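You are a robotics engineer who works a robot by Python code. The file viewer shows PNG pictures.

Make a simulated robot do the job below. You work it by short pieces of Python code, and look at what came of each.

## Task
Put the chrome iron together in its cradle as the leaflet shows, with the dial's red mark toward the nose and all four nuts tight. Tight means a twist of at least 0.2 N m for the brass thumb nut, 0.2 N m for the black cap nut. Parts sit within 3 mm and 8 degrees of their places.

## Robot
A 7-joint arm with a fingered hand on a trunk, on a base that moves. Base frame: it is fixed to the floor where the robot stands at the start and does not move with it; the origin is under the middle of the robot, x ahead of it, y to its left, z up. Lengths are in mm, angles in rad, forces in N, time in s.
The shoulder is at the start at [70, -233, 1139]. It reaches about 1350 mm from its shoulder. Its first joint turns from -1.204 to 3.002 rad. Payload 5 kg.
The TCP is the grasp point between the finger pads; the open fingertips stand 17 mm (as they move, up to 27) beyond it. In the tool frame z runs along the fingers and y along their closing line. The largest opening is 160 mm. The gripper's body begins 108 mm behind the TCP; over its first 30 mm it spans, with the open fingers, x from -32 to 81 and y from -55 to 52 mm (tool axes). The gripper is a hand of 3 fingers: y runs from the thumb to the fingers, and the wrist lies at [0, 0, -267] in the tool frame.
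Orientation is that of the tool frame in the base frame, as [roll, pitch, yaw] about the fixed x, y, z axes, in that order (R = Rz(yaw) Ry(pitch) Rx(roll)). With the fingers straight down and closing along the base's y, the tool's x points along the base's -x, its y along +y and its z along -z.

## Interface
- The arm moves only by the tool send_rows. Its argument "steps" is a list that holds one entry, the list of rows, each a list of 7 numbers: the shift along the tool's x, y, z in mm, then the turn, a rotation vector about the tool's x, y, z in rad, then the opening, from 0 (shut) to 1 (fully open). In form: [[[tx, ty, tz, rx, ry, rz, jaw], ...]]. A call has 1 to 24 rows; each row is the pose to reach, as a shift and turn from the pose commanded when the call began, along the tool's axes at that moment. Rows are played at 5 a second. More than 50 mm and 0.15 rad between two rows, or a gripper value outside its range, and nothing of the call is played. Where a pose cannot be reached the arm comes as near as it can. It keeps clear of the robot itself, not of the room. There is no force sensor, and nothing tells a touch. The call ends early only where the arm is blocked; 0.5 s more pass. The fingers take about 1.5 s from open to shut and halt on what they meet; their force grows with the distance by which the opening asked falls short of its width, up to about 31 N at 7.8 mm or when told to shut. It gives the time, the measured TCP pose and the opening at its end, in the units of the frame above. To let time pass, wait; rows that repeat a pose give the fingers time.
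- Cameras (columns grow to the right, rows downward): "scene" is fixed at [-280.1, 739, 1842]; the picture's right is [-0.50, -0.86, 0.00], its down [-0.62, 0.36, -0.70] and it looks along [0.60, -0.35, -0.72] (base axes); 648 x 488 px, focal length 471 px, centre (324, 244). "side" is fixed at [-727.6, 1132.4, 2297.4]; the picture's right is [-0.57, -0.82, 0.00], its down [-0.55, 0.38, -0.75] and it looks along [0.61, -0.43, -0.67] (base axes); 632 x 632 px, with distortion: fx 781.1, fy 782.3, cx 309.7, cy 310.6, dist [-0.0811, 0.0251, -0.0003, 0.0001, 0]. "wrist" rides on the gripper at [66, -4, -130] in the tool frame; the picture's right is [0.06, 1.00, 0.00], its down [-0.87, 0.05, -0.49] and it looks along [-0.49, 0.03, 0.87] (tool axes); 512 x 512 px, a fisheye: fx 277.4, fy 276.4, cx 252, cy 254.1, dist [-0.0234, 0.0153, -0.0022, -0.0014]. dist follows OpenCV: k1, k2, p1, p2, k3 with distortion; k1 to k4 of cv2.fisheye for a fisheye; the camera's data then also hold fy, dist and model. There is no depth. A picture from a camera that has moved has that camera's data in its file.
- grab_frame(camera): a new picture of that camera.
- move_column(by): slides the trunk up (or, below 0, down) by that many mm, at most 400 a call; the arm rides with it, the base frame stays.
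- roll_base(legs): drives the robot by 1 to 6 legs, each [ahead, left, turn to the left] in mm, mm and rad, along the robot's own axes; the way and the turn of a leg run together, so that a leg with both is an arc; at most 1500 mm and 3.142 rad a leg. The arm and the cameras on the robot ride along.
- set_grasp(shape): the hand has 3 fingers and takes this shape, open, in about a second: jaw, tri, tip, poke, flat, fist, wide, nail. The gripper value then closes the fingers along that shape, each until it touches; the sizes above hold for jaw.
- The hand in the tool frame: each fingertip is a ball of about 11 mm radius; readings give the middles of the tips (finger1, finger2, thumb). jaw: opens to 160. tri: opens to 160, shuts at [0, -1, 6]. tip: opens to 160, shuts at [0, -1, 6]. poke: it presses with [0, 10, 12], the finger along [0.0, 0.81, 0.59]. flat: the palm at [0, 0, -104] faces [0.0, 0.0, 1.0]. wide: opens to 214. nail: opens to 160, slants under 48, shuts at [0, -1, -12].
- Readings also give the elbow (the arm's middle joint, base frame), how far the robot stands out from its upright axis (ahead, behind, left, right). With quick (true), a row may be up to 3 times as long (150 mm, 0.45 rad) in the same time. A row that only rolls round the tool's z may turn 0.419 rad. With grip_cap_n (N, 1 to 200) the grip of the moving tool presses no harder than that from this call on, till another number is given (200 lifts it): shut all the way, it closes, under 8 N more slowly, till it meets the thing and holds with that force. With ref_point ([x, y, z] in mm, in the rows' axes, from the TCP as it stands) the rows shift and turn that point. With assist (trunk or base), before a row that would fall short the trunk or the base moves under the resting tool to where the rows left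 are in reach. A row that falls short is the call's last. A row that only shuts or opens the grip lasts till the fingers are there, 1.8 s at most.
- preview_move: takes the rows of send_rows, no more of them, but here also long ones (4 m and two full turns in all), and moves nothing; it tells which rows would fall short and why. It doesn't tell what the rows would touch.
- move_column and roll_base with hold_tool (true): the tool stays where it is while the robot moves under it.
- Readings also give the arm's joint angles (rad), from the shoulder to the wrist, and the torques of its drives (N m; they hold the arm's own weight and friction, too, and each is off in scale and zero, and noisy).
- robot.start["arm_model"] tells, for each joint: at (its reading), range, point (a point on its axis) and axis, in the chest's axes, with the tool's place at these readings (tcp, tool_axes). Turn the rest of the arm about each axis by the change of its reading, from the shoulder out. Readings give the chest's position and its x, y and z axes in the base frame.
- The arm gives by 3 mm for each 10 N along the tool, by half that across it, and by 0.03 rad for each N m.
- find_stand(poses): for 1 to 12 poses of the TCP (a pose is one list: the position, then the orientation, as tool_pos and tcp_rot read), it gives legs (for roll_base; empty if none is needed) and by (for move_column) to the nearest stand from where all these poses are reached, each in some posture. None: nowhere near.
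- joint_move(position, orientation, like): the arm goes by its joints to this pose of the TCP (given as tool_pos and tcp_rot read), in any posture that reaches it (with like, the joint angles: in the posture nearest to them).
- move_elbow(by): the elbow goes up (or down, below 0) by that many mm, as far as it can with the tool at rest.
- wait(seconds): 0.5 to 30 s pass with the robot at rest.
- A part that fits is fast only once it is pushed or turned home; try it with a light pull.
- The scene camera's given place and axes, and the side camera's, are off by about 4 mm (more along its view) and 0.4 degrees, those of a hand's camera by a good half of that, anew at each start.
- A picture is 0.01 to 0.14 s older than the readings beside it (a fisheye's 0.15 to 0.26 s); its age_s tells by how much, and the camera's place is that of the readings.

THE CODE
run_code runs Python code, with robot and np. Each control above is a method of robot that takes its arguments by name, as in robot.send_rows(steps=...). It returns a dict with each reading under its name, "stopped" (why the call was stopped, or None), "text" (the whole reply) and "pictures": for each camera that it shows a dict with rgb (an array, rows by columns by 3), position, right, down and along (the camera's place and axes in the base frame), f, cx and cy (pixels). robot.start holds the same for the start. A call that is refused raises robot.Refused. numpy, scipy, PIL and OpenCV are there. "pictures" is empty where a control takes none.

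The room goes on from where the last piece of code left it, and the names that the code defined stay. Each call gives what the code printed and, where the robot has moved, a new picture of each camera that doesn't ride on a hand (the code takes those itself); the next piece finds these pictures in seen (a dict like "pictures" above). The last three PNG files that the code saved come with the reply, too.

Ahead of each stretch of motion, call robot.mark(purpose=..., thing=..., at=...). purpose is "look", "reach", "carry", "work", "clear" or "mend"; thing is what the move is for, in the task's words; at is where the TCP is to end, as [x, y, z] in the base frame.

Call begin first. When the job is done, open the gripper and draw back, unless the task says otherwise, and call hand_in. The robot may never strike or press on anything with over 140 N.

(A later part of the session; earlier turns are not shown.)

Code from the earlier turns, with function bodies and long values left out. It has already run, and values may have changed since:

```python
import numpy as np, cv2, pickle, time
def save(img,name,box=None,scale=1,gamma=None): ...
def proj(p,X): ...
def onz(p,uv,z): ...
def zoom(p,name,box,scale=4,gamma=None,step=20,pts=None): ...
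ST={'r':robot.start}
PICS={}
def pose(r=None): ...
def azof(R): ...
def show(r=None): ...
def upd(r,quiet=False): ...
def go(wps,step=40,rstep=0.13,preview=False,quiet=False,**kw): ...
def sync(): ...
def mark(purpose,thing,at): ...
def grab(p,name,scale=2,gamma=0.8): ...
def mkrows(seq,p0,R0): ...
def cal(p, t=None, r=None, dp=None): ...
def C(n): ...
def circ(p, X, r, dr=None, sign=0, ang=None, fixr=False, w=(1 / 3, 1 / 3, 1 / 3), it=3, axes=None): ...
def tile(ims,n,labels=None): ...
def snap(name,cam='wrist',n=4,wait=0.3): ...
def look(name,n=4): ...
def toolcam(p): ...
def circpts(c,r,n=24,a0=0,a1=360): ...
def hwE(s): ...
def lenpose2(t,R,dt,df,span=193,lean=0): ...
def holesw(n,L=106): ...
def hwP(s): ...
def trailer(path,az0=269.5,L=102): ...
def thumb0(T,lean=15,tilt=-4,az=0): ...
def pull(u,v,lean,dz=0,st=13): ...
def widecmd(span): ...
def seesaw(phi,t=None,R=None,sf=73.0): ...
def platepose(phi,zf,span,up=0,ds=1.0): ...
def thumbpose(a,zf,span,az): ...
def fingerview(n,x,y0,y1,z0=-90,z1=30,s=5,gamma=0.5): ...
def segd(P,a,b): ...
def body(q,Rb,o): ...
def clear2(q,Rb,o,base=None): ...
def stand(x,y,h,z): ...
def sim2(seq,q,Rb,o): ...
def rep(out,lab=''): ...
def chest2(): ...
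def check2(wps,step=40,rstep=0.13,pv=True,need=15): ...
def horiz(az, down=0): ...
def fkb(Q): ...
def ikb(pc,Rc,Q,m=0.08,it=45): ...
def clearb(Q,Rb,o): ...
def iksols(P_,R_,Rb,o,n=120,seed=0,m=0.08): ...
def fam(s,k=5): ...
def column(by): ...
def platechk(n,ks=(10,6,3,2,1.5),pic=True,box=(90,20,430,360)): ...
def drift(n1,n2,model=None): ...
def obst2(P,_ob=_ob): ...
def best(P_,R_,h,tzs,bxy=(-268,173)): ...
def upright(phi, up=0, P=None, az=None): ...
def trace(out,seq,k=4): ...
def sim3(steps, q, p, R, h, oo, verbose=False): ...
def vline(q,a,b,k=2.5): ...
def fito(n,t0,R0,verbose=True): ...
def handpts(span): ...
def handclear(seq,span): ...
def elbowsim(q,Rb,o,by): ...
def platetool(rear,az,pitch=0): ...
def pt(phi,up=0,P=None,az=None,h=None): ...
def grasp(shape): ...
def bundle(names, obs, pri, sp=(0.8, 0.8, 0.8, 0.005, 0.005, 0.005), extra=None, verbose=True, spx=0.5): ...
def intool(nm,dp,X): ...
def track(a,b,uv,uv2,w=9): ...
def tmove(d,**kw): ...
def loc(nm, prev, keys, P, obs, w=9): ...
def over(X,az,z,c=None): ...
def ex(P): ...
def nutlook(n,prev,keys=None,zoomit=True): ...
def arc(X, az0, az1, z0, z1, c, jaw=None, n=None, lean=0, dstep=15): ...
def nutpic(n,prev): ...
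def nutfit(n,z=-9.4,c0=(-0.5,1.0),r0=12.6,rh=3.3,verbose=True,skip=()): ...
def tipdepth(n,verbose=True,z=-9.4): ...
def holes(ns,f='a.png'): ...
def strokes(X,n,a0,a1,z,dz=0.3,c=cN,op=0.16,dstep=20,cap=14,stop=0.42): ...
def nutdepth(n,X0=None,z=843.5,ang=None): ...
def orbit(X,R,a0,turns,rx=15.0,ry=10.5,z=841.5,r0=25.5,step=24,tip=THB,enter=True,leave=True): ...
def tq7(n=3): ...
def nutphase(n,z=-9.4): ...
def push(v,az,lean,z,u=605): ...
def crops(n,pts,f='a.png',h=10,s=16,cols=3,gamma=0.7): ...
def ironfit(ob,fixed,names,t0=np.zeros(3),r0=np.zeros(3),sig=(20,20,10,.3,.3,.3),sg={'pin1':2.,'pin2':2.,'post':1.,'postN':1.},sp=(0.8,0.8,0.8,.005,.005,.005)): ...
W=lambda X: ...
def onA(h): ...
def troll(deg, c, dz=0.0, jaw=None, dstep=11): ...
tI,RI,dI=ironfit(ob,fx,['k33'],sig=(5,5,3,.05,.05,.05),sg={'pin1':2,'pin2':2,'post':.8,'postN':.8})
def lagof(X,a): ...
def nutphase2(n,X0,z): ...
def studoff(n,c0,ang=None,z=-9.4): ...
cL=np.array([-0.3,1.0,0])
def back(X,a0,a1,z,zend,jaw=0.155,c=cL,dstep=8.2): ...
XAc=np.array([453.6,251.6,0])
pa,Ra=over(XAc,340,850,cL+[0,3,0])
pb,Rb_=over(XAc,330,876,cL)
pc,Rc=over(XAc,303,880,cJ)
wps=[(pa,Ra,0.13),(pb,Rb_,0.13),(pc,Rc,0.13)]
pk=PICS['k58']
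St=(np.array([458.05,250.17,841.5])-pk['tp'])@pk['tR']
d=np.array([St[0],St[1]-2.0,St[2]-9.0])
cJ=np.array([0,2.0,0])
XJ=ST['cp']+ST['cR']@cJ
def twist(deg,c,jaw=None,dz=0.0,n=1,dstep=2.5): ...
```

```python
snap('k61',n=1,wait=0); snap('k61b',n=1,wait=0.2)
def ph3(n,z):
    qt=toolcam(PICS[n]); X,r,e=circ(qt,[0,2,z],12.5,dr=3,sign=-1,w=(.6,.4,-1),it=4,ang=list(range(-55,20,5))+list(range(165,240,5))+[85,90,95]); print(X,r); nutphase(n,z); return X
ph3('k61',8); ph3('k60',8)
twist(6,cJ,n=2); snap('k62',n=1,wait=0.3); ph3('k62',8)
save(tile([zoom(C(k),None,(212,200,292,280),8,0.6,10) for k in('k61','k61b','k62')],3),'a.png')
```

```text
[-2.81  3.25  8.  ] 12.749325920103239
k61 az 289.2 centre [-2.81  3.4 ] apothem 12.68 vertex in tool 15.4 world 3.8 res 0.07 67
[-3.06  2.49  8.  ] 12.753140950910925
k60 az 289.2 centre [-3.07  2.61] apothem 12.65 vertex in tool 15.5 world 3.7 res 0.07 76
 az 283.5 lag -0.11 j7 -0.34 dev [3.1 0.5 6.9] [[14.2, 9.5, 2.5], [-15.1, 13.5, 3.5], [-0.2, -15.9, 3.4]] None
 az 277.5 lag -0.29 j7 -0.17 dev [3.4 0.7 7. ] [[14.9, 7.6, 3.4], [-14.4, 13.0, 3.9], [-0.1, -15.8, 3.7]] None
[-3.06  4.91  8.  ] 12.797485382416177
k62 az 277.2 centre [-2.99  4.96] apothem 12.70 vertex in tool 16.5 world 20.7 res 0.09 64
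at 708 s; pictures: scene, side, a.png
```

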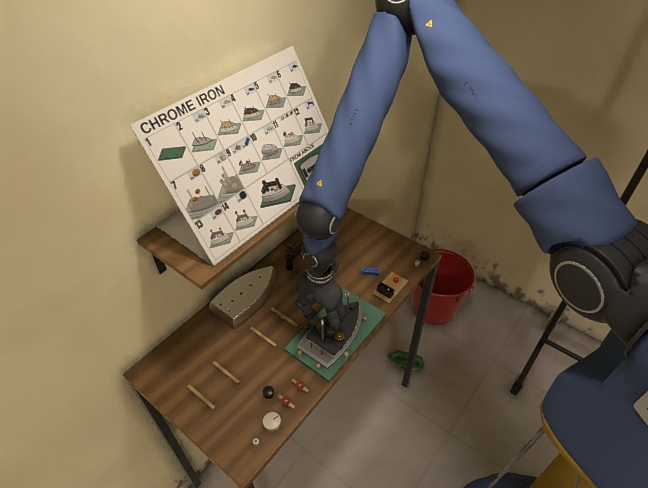

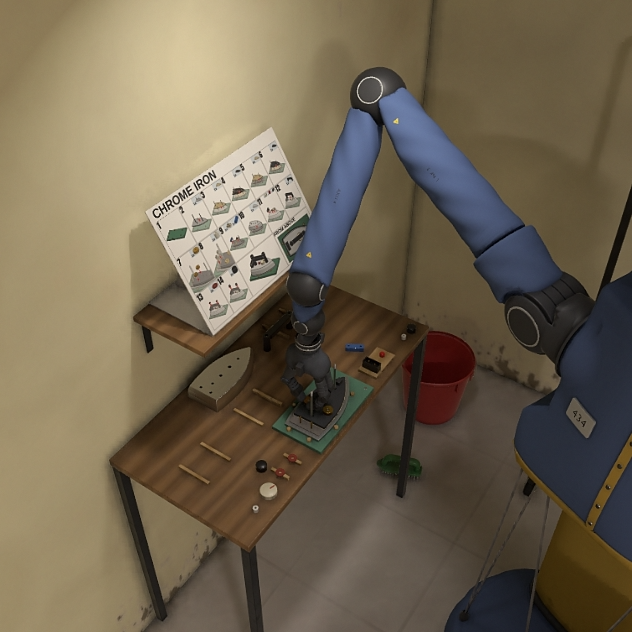

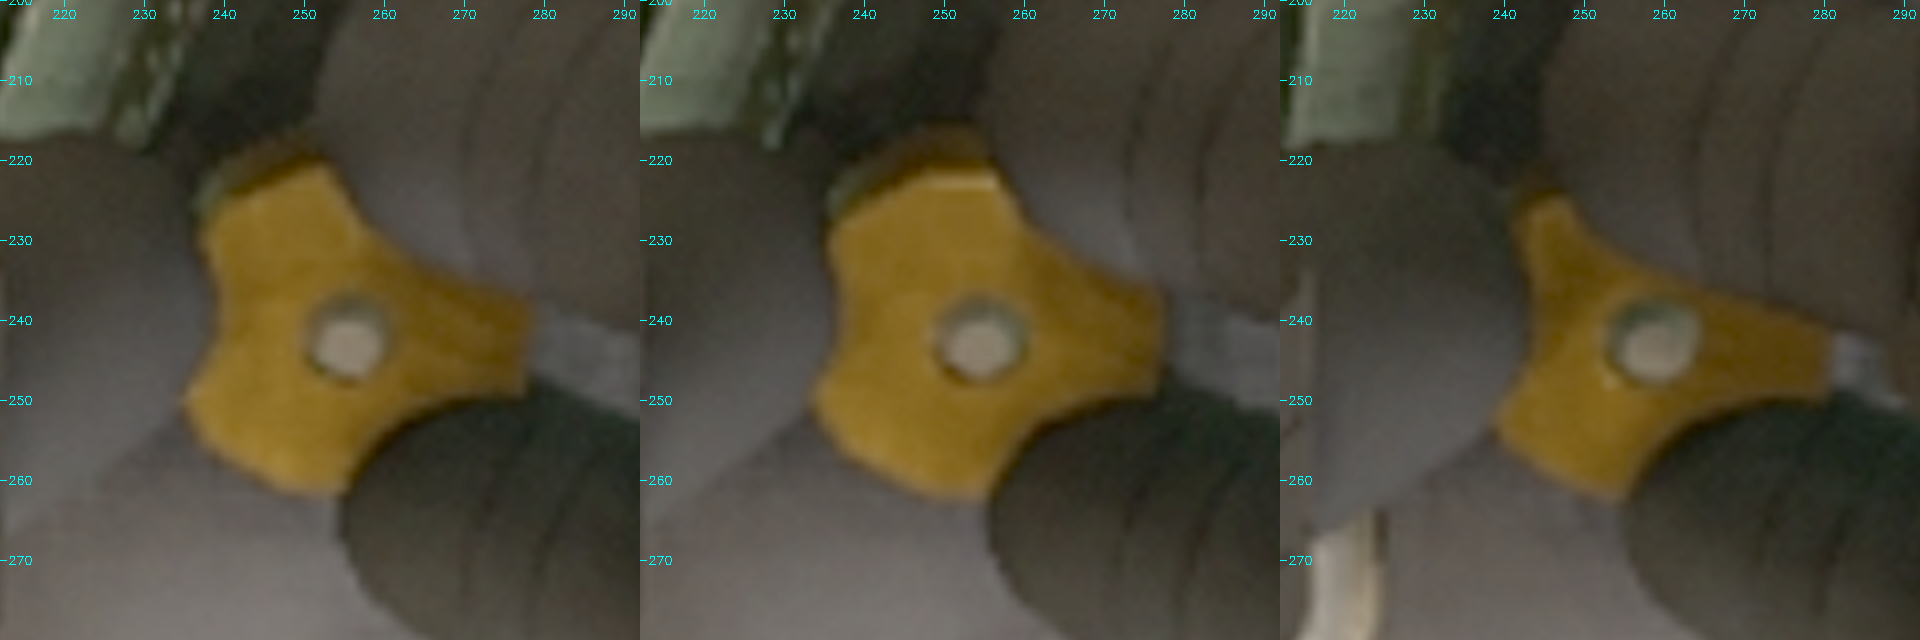

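```python
go([tmove([0,0,-7.5])],quiet=True); go([(None,None,0.19)],quiet=True); print(ST['r']['fingertips'],ST['r']['joint torques'],pose()[0])
q=cal(PICS['k33'],dp=dI['k33']); ims=[]
def ov(q,Xt,r,zs,h=16,s=14,n=36):
    uv=proj(q,Xt)[0]; uv2=proj(q,np.r_[Xt[:2],830])[0]; c=(uv+uv2)/2
    pts=np.vstack([proj(q,circpts(np.r_[Xt[:2],z],r,n)[0]) for z in zs])
    return zoom(q,None,(int(c[0])-h,int(c[1])-h,int(c[0])+h,int(c[1])+h),s,0.6,5,pts=pts)
for uv_ in[(278.8,287.9),(293.0,245.9)]: ims.append(ov(q,onz(q,uv_,839.3)[0],2.0,[830,838.7],12,20,16))
X,r,e=circ(q,onz(q,(308.5,333.5),841.5)[0],12.5,dr=2.5,sign=-1,w=(.6,.4,-1),it=4); ims.append(ov(q,X,12.55,[830,841.5],27,13,48))
X,r,e=circ(q,onz(q,(216,325),845.6)[0],12.5,dr=2.5,sign=-1,w=(.6,.4,-1),it=4); ims.append(ov(q,X,12.55,[834.1,845.6],27,13,48))
save(tile(ims,2),'a.png')
```

```text
[[14.5, 24.6, 4.3], [-15.3, 26.5, 6.0], [-0.2, -26.3, 5.1]] [10.51, 37.98, 5.99, -3.57, -0.74, -1.23, 0.11] [457.19 250.95 849.9 ]
at 713 s; pictures: scene, side, a.png
```

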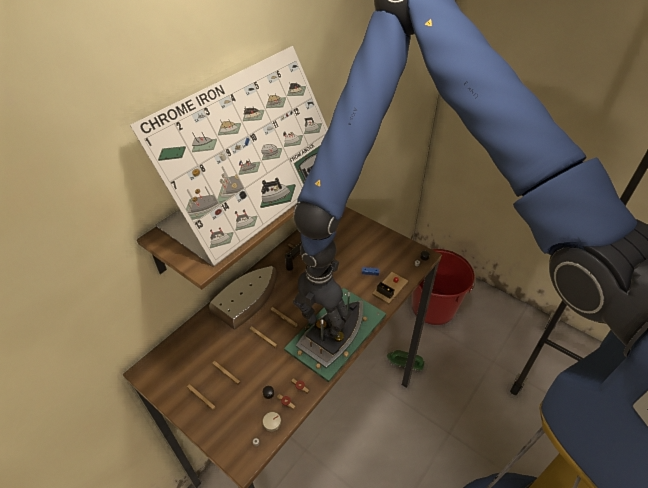

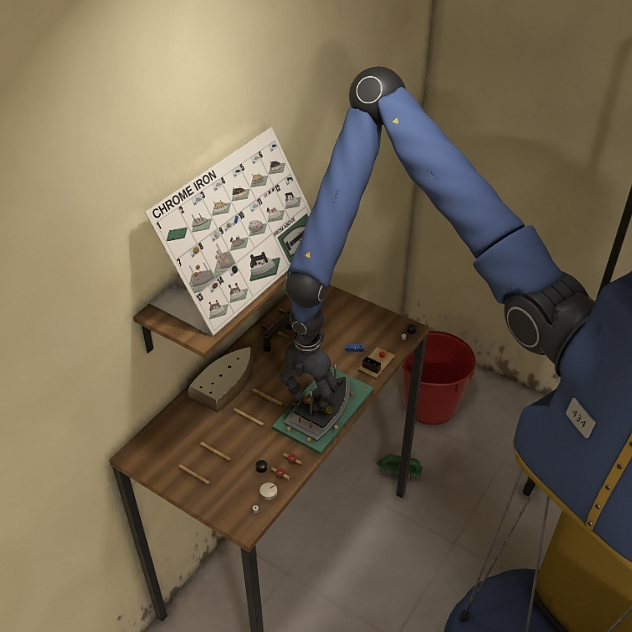

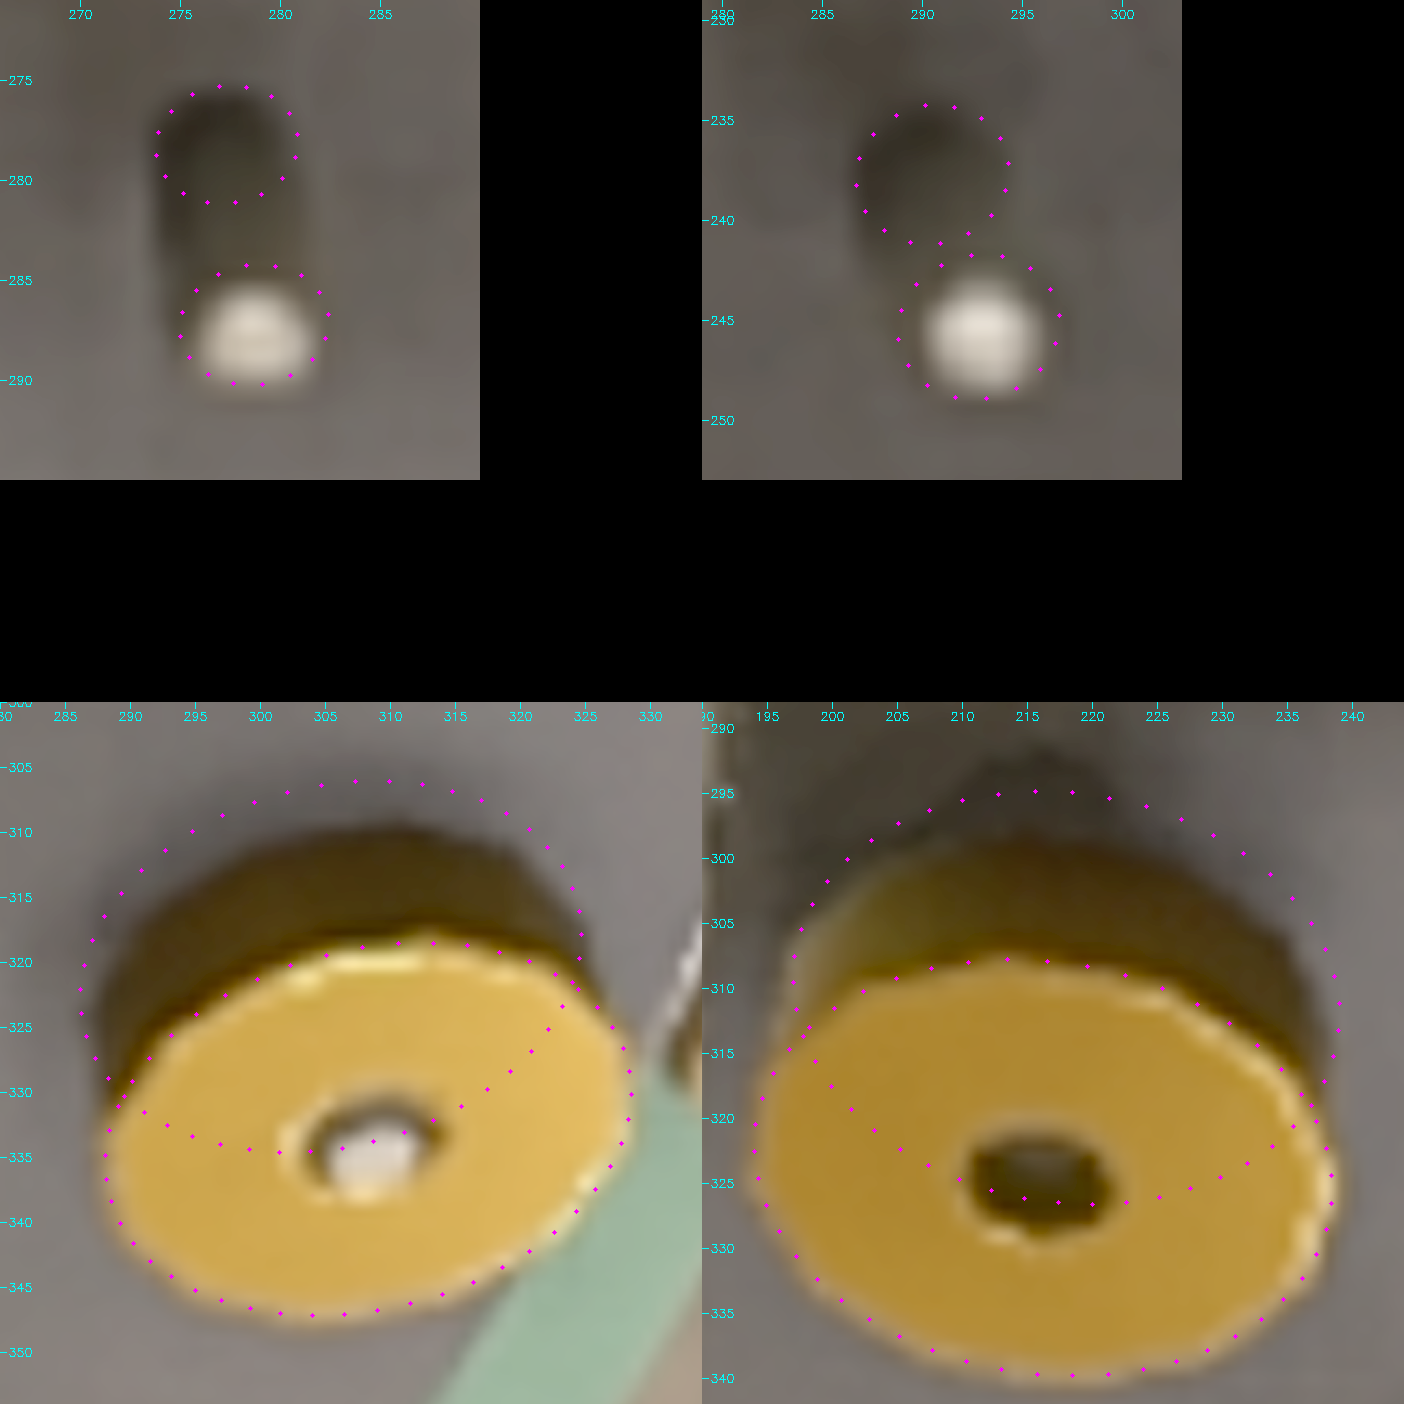

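```python
print(XJ); cC=np.array([0,3.9,0]); XA=np.array([XJ[0],XJ[1],0])
p1,R1=over(XA,278,864,cC); p2,R2=over(XA,378,862,cC)
mark('work','second brass thumb nut',[p2[0],p2[1],850])
go([(p1,R1,0.17),(None,None,0.03)],quiet=True); print(ST['r']['fingertips'])
def rows_ref(seq,c):
    # rows about the point c of the tool
    p0,R0=ST['cp'],ST['cR']; return mkrows([(p+R@c,R,j) for p,R,j in seq],p0+R0@c,R0)
def goref(seq,c,**kw):
    r=robot.send_rows(steps=[rows_ref(seq,c)],ref_point=[float(x) for x in c],**kw); ST['cp'],ST['cR'],ST['jaw']=seq[-1]; upd(r,True)
    if r['stopped']: print('STOPPED',r['stopped']); sync()
    return r
try: goref(arc(XA,278,378,864,864,cC,jaw=0.03,dstep=21.5),cC)
except robot.Refused as e: print(e); go(arc(XA,278,378,864,864,cC,jaw=0.03,dstep=8.4),rstep=0.149,quiet=True)
look('k63'); show(); print(ST['r']['fingertips']); zoom(C('k63'),'a.png',(192,172,312,292),8,0.6,10)
```

```text
[454.35 251.24 852.49]
[[15.2, 12.0, 6.6], [-15.2, 10.6, 6.2], [-0.1, -14.6, 5.4]]
t 717.2 p [454.52 254.03 862.5 ] az 17.88 z [0.003, -0.013, -1.0] open 4.1 stop None
   q [-0.208, 2.199, -0.668, 2.276, -0.531, 0.007, -1.74] elb [ 430.   47. 1596.] chest z 1298.6 tq [17.64, 38.04, 8.19, -2.33, 0.71, -0.27, 0.09]
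[[15.3, 13.3, 7.6], [-14.2, 13.2, 6.9], [0.2, -15.1, 5.5]]
at 717 s; pictures: scene, side, a.png
```

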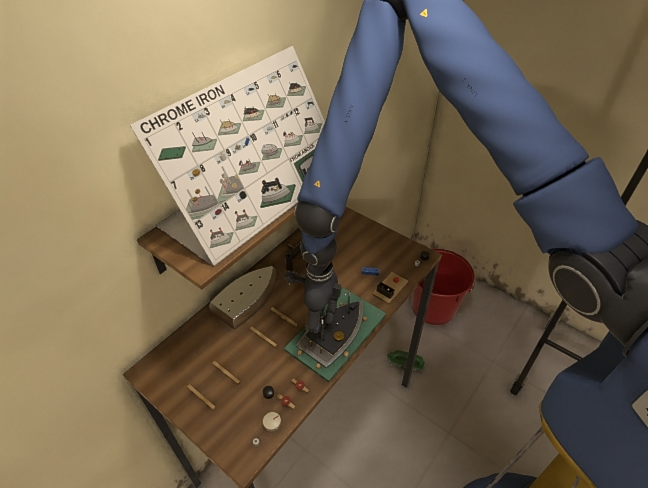

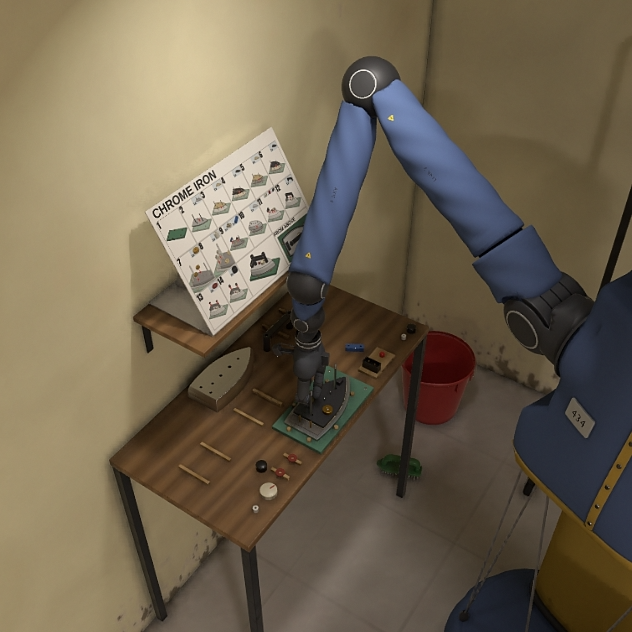

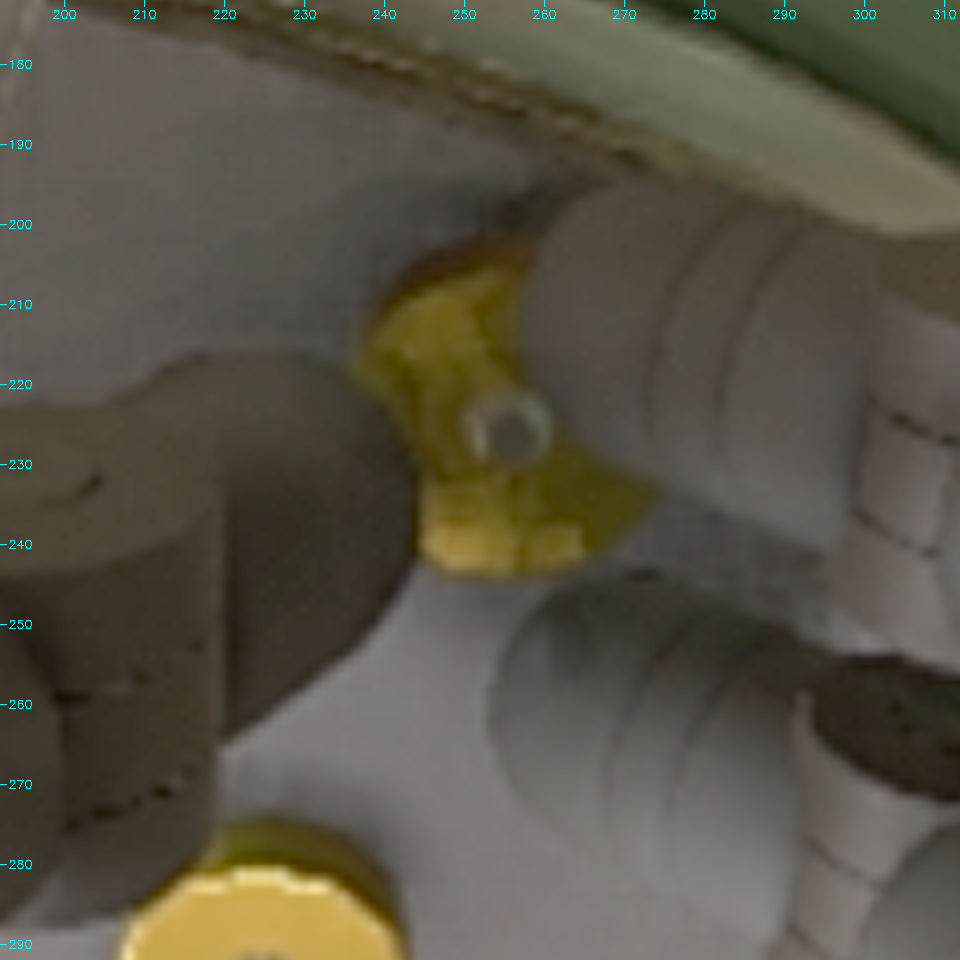

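```python
qt=toolcam(PICS['k63']); St=onz(qt,(255.7,226),19.3)[0]; print(St)
cC=np.array([0,3.1,0]); XA=ST['cp']+ST['cR']@np.array([St[0],St[1],0]); print(XA)
zT=858.3; zP=zT-6.5
p,R=over(XA,378,zT+1,cC); p2,_=over(XA,378,zP,cC)
go([(p,R,None),(p2,R,None)]); print(ST['r']['fingertips']); snap('k64',n=2,wait=0.3)
goref(arc(XA,378,274,zP,zP,cC,jaw=0.03,dstep=15),cC); show(); print(ST['r']['fingertips'],pose()[0]-ST['cp']); snap('k65',n=2,wait=0.3)
ph3('k64',13); ph3('k65',13)
save(tile([zoom(C(k),None,(212,192,292,272),8,0.6,10) for k in('k64','k65')],2),'a.png')
```

```text
[ 2.07  3.37 19.3 ]
[456.16 252.38 864.  ]
t 718.0 p [454.75 251.58 859.7 ] az 17.76 z [0.009, -0.018, -1.0] open 6.4 stop None
   q [-0.218, 2.189, -0.661, 2.267, -0.539, 0.0, -1.74] elb [ 435.   46. 1593.] chest z 1299.3 tq [13.63, 29.72, 8.56, -6.73, 3.33, -1.84, 0.03]
   meas-cmd [-0.45 -3.75  7.9 ] [-1.02 -0.51 -0.24]
[[15.1, 11.6, 4.0], [-14.2, 13.2, 6.9], [0.2, -15.1, 5.5]]
t 719.9 p [464.91 254.82 859.3 ] az 274.46 z [0.018, -0.01, -1.0] open 2.7 stop None
   q [-0.082, 2.101, -0.688, 2.255, -0.668, -0.014, 0.026] elb [ 441.   -3. 1560.] chest z 1297.1 tq [3.83, 30.47, 0.0, 3.58, -2.01, 2.1, 0.2]
[[15.3, 3.2, 2.7], [-14.4, 10.9, 6.2], [0.3, -14.1, 5.0]] [5.66 2.22 7.5 ]
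[ 3.45  0.79 13.  ] 12.055317741326784
k64 az 17.8 centre [3.48 0.84] apothem 11.90 vertex in tool 19.4 world 28.4 res 0.12 68
[-1.44  3.75 13.  ] 13.006180978502073
k65 az 274.5 centre [-1.36  2.68] apothem 12.46 vertex in tool 19.7 world 14.8 res 0.19 50
at 720 s; pictures: scene, side, a.png
```

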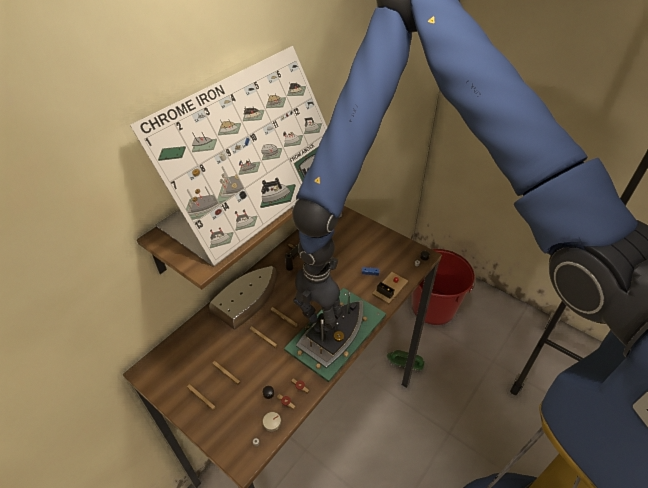

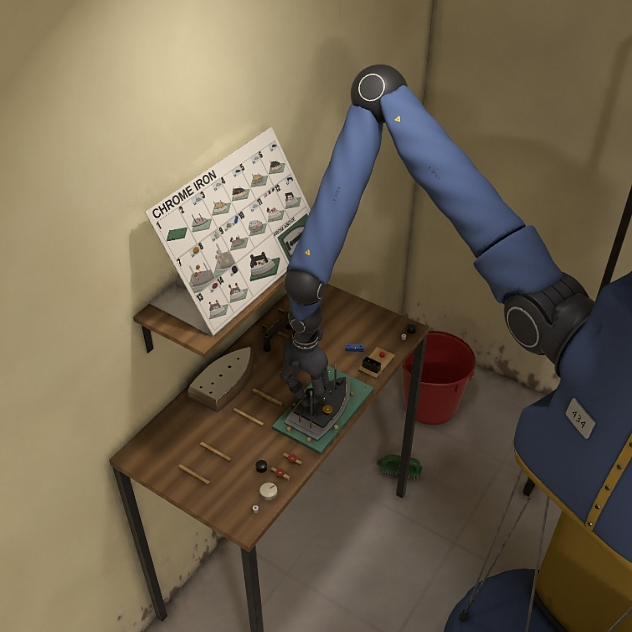

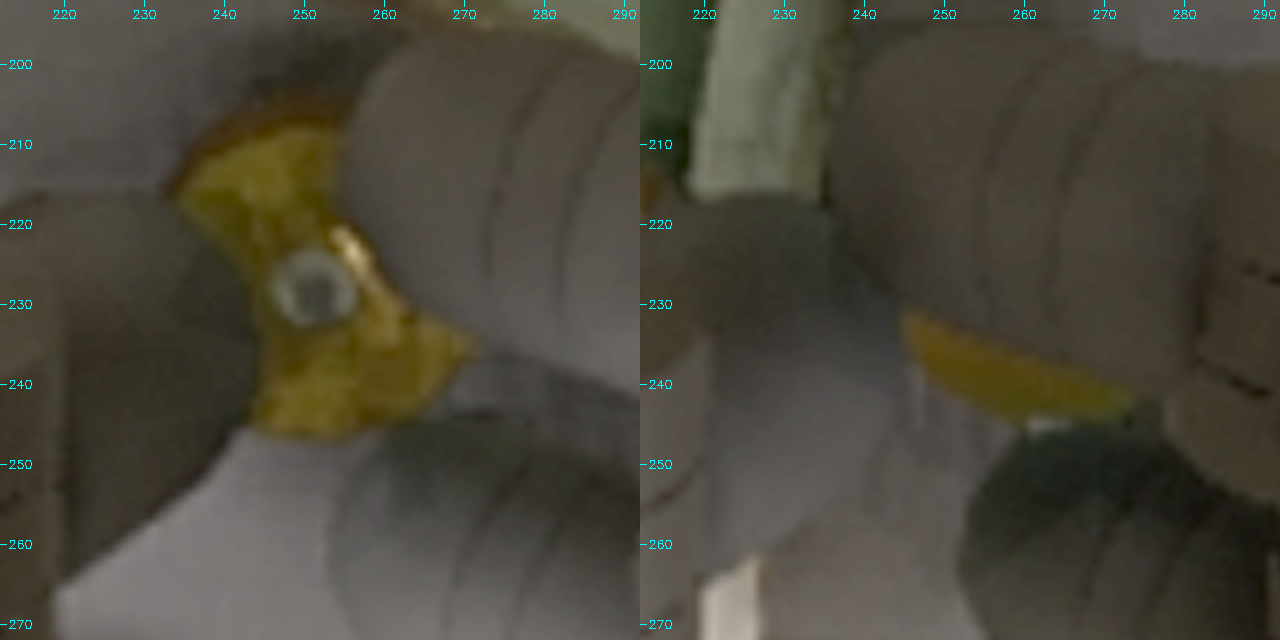

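```python
cC=np.array([0,2.2,0]); XA=np.array([455.0,251.6,0]); JC=0.08
p1,R1=over(XA,274,863,cC); go([(p1,R1,0.05),(None,None,JC+0.03),(None,None,JC)],quiet=True)
goref(arc(XA,274,376,863,863,cC,jaw=JC,dstep=21.5),cC); look('k66'); show(); print(ST['r']['fingertips']); zoom(C('k66'),'a.png',(192,172,312,292),8,0.6,10); grab(C('k66'),'b.png',2,0.7)
```

```text
t 723.5 p [456.9  254.07 862.6 ] az 15.58 z [0.001, -0.009, -1.0] open 11.1 stop None
   q [-0.199, 2.194, -0.675, 2.274, -0.532, 0.007, -1.709] elb [ 428.   41. 1598.] chest z 1297.6 tq [17.5, 39.11, 7.76, -2.7, 0.03, -0.14, 0.17]
[[14.8, 16.9, 7.7], [-15.4, 17.4, 6.9], [0.7, -18.0, 4.9]]
at 723 s; pictures: scene, side, a.png, b.png
```

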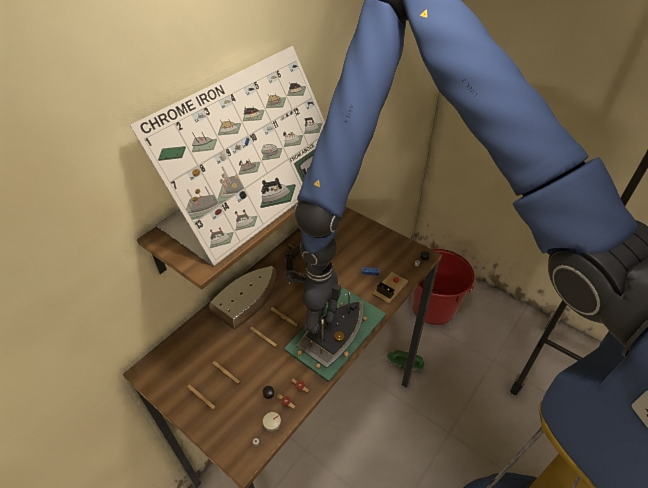

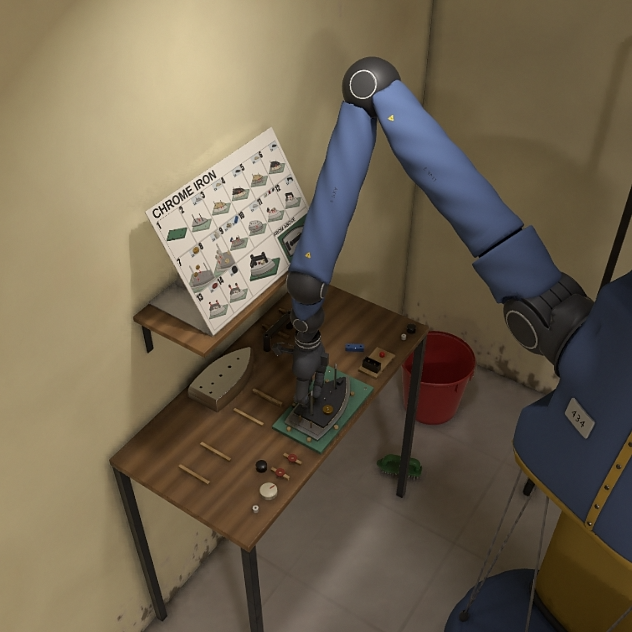

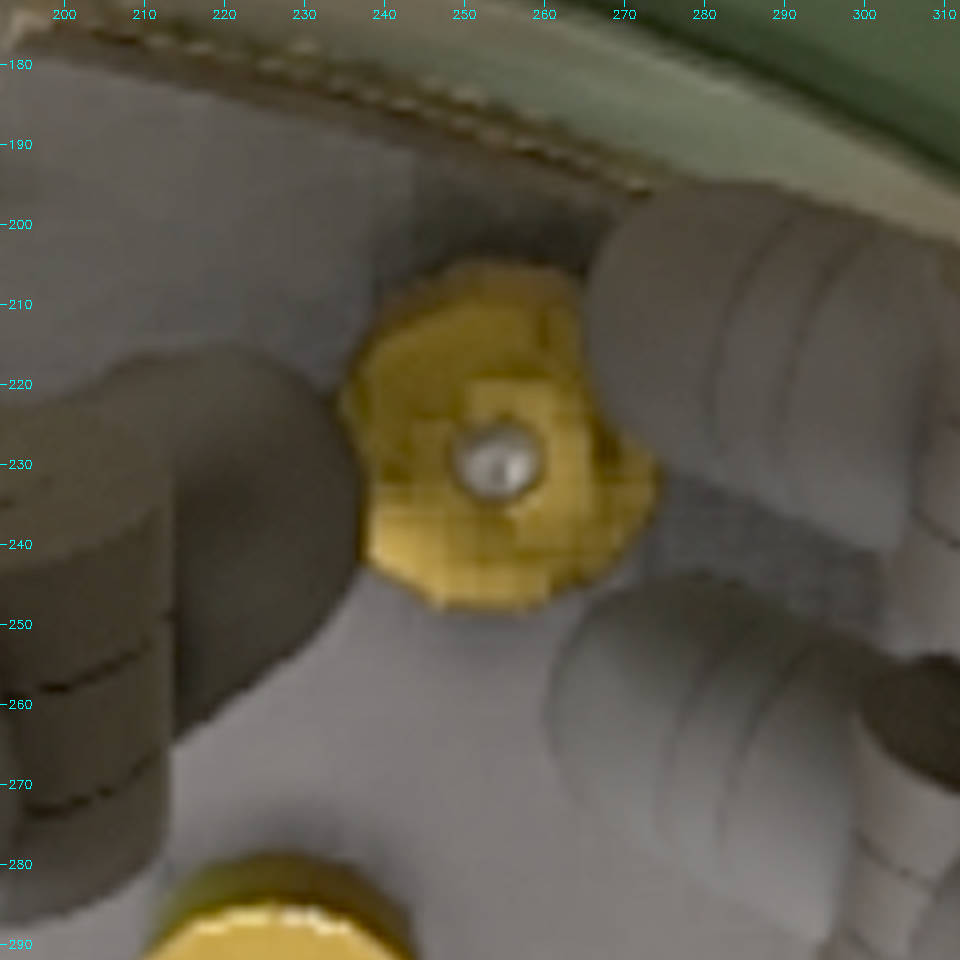

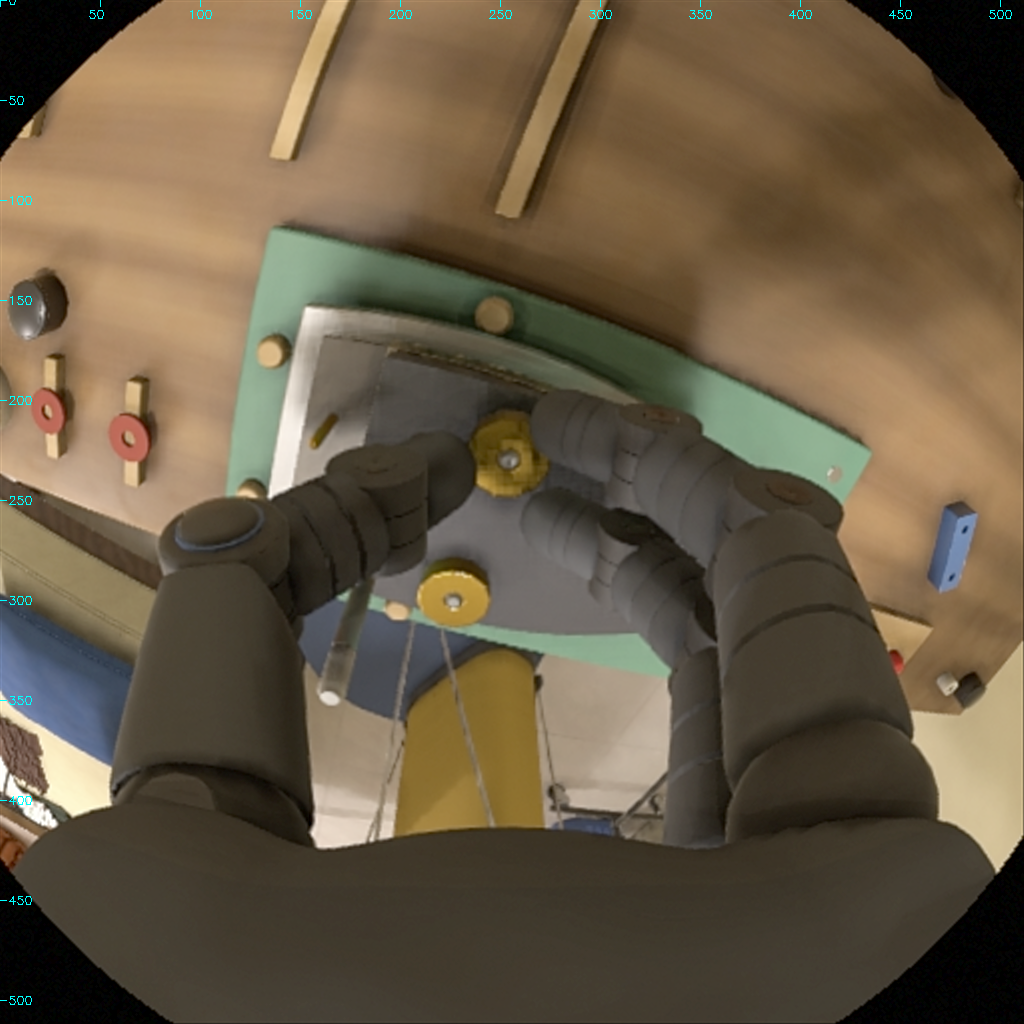

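```python
import inspect
print(ST['cp'],azof(ST['cR']),ST['jaw'])
print(ST['r']['text'][:1500])
```

```text
[454.39 253.71 863.  ] 16.00000000000001 0.08
clock: 723.5
tool_pos: [334.1, 402.1, 862.6]
tcp_rot: [3.133, 0.001, 0.642]
opening: 11.1
shape: jaw
fingertips: [[14.8, 16.9, 7.7], [-15.4, 17.4, 6.9], [0.7, -18.0, 4.9]]
joint angles: [-0.199, 2.194, -0.675, 2.274, -0.532, 0.007, -1.709]
joint torques: [17.5, 39.11, 7.76, -2.7, 0.03, -0.14, 0.17]
elbow: [384.4, 193.2, 1598.2]
trunk travel left (down, up): [-689.0, 251.0]
robot x, y, heading: [-322.3, 61.8, 1.531]
stands out: [438.0, 280.0, 280.0, 805.0]
chest position: [-312.4, 66.4, 1297.6]
chest axes: [[0.0389, 0.9992, -0.002], [-0.9992, 0.0389, 0.0059], [0.0059, 0.0018, 1.0]]
at 723 s; pictures: none, as the robot has not moved
```

```python
import dis
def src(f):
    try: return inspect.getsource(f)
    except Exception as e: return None
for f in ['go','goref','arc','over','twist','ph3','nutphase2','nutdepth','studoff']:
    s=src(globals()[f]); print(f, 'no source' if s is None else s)
print([k for k in PICS.keys()][-20:])
from PIL import Image
Image.fromarray(PICS['k66']['rgb']).resize((1024,1024),Image.LANCZOS).save('/tmp/a.png')
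```

```text
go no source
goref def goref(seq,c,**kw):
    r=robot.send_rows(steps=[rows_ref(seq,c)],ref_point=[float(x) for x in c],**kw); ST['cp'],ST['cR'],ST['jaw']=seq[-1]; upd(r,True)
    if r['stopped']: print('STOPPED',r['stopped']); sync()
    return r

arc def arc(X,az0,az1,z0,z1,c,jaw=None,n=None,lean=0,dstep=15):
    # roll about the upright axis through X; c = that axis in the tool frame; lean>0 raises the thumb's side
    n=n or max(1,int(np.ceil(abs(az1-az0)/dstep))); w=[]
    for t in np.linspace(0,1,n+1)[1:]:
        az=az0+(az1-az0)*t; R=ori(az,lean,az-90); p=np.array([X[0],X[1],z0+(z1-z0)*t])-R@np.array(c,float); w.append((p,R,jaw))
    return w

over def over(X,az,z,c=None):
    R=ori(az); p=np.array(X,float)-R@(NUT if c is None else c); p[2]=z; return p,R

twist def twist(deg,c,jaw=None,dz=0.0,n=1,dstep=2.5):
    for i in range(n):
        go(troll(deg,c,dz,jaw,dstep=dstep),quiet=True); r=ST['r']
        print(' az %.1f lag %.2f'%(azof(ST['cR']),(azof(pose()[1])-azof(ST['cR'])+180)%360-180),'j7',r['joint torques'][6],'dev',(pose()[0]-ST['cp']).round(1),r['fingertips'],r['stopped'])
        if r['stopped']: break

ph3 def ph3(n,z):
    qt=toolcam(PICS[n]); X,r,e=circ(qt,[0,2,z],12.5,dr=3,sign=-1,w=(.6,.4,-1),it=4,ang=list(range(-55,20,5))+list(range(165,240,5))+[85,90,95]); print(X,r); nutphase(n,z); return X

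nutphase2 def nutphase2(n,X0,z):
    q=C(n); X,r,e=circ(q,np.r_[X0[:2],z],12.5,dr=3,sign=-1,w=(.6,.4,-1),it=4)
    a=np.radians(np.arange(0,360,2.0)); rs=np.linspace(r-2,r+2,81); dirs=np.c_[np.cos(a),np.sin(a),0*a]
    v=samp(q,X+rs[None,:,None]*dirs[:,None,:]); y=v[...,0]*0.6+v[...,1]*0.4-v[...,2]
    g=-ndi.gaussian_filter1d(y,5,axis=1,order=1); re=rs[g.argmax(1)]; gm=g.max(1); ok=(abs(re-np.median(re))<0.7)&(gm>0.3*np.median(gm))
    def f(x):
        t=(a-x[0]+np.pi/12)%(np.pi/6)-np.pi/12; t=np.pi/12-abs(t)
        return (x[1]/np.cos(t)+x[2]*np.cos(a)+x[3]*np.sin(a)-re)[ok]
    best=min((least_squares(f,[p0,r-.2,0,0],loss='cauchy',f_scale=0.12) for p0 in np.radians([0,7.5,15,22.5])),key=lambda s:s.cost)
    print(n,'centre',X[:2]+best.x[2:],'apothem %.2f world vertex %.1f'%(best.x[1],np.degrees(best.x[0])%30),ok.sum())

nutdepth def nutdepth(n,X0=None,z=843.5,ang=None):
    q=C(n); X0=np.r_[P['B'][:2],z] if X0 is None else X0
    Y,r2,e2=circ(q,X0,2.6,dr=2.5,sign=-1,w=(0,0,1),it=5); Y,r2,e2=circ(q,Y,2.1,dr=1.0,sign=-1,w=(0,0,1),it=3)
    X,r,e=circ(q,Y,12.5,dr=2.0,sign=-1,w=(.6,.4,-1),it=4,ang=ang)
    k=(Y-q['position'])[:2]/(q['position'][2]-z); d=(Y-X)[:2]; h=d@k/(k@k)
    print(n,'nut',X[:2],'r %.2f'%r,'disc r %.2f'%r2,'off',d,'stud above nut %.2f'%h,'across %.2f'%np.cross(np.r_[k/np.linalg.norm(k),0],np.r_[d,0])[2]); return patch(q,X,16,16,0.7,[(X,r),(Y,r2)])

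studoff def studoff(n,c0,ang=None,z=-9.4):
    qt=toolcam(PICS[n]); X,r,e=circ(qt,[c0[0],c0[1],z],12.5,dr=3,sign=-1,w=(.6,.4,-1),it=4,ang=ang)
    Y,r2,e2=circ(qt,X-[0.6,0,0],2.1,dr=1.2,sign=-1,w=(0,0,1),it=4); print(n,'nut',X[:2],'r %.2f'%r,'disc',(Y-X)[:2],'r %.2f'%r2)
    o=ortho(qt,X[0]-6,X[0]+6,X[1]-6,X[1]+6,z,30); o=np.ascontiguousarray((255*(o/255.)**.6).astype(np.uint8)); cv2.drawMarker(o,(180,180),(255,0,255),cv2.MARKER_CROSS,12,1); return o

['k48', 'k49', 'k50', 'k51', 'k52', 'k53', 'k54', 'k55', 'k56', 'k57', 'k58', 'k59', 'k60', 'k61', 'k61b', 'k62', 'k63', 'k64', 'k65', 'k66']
at 723 s; pictures: a.png
```

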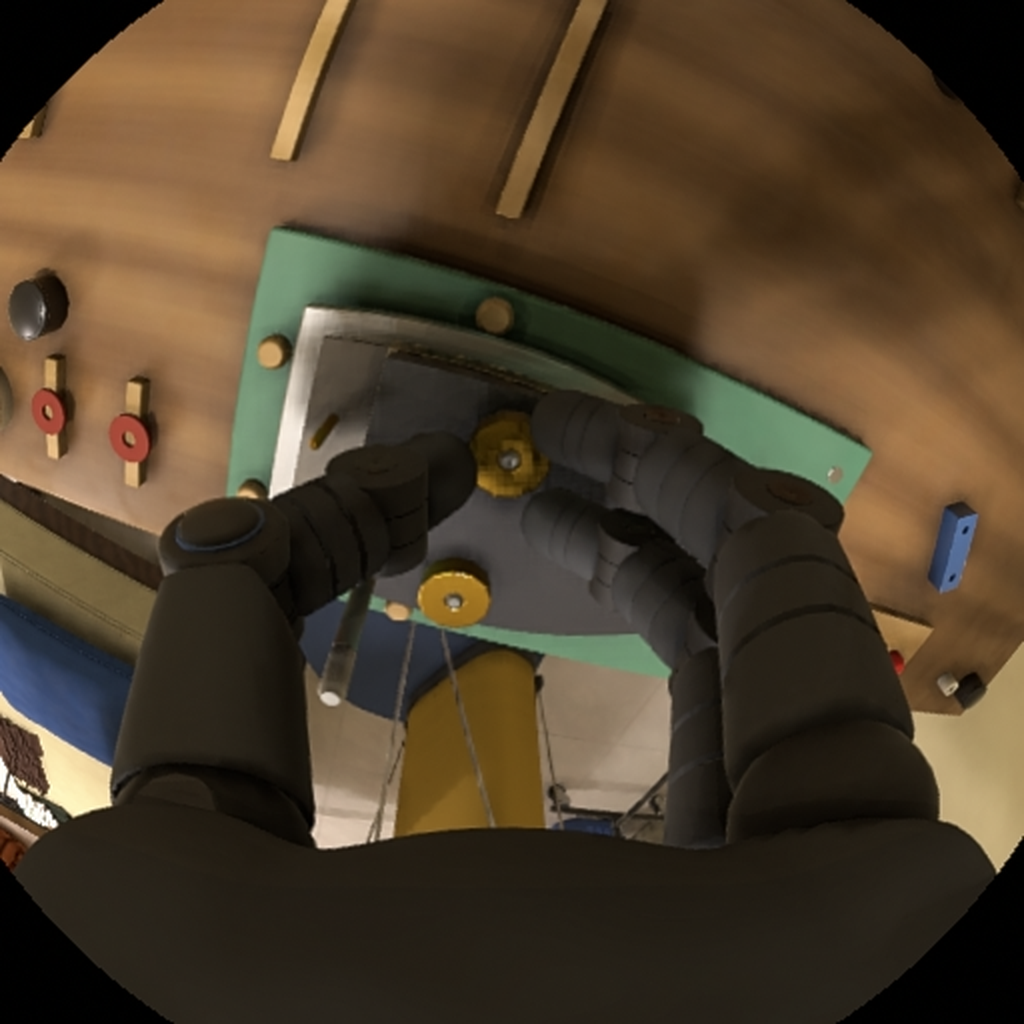

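```python
nutphase2('k66',np.array([456.5,252.0]),841.5)
mark('work','brass thumb nut (far)',[XA[0],XA[1],847])
p,R=over(np.r_[XA[:2],0],376,847,cC)
print(p)
go([(p,R,JC,8)],quiet=True)
q=look('k67'); print(pose()[0],ST['r']['fingertips'],ST['r']['joint torques'],ST['r']['opening'])
Image.fromarray(PICS['k67']['rgb'][130:330,150:350]).resize((800,800),Image.LANCZOS).save('/tmp/a.png')
```

```text
k66 centre [456.59 251.29] apothem 12.38 world vertex 29.1 123
[454.39 253.71 847.  ]
[456.48 253.27 851.4 ] [[14.9, 17.0, 6.1], [-14.4, 18.1, 6.4], [-0.4, -18.8, 4.9]] [13.03, 34.65, 4.43, -1.55, -0.33, -0.18, 0.07] 14.2
at 725 s; pictures: scene, side, a.png
```

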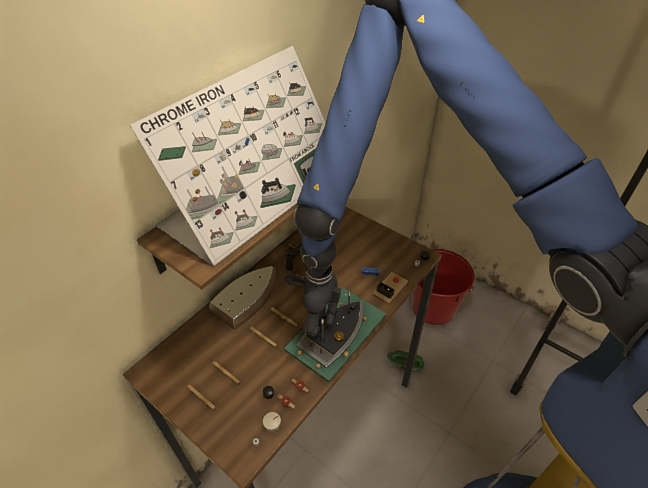

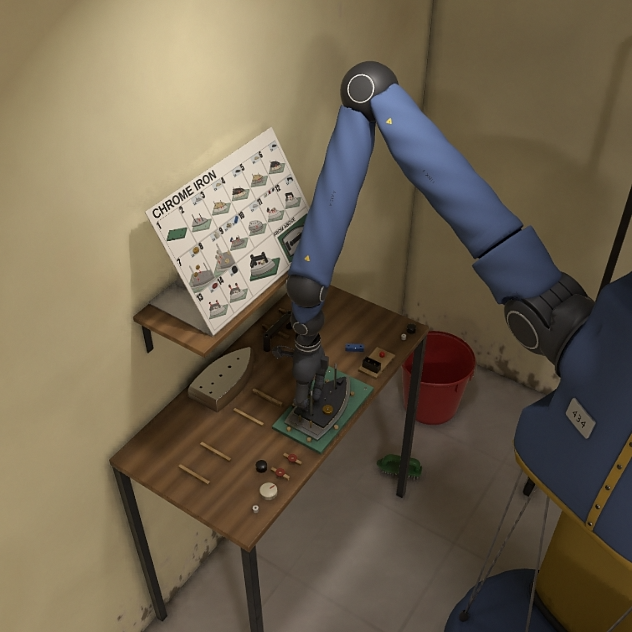

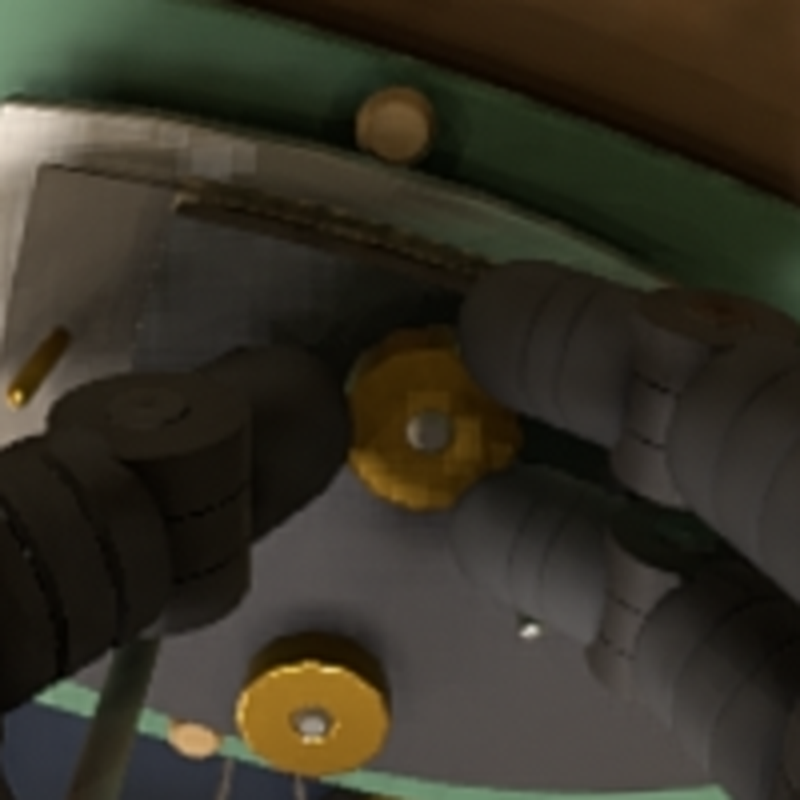

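```python
X=ph3('k67',9.9)
r=goref(arc(XA,376,274,847,846.7,cC,jaw=JC,dstep=15),cC)
q=look('k68'); print(pose()[0],azof(pose()[1]),ST['r']['fingertips'],ST['r']['joint torques'],ST['r']['opening'])
X=ph3('k68',9.9)
Image.fromarray(PICS['k68']['rgb'][130:330,150:350]).resize((800,800),Image.LANCZOS).save('/tmp/a.png')
```

```text
[-0.79  4.33  9.9 ] 12.597346069375668
k67 az 15.5 centre [-0.79  4.29] apothem 12.43 vertex in tool 4.7 world 10.8 res 0.07 84
[460.57 252.75 849.7 ] 273.82658603216464 [[15.1, 13.6, 5.3], [-14.7, 16.3, 5.3], [-0.4, -15.6, 3.3]] [8.95, 34.66, 5.8, 0.44, 0.11, 0.88, 0.19] 15.8
[-1.48  4.3   9.9 ] 12.714016121759613
k68 az 273.8 centre [-1.43  4.28] apothem 12.57 vertex in tool 5.3 world 28.6 res 0.10 72
at 732 s; pictures: scene, side, a.png
```

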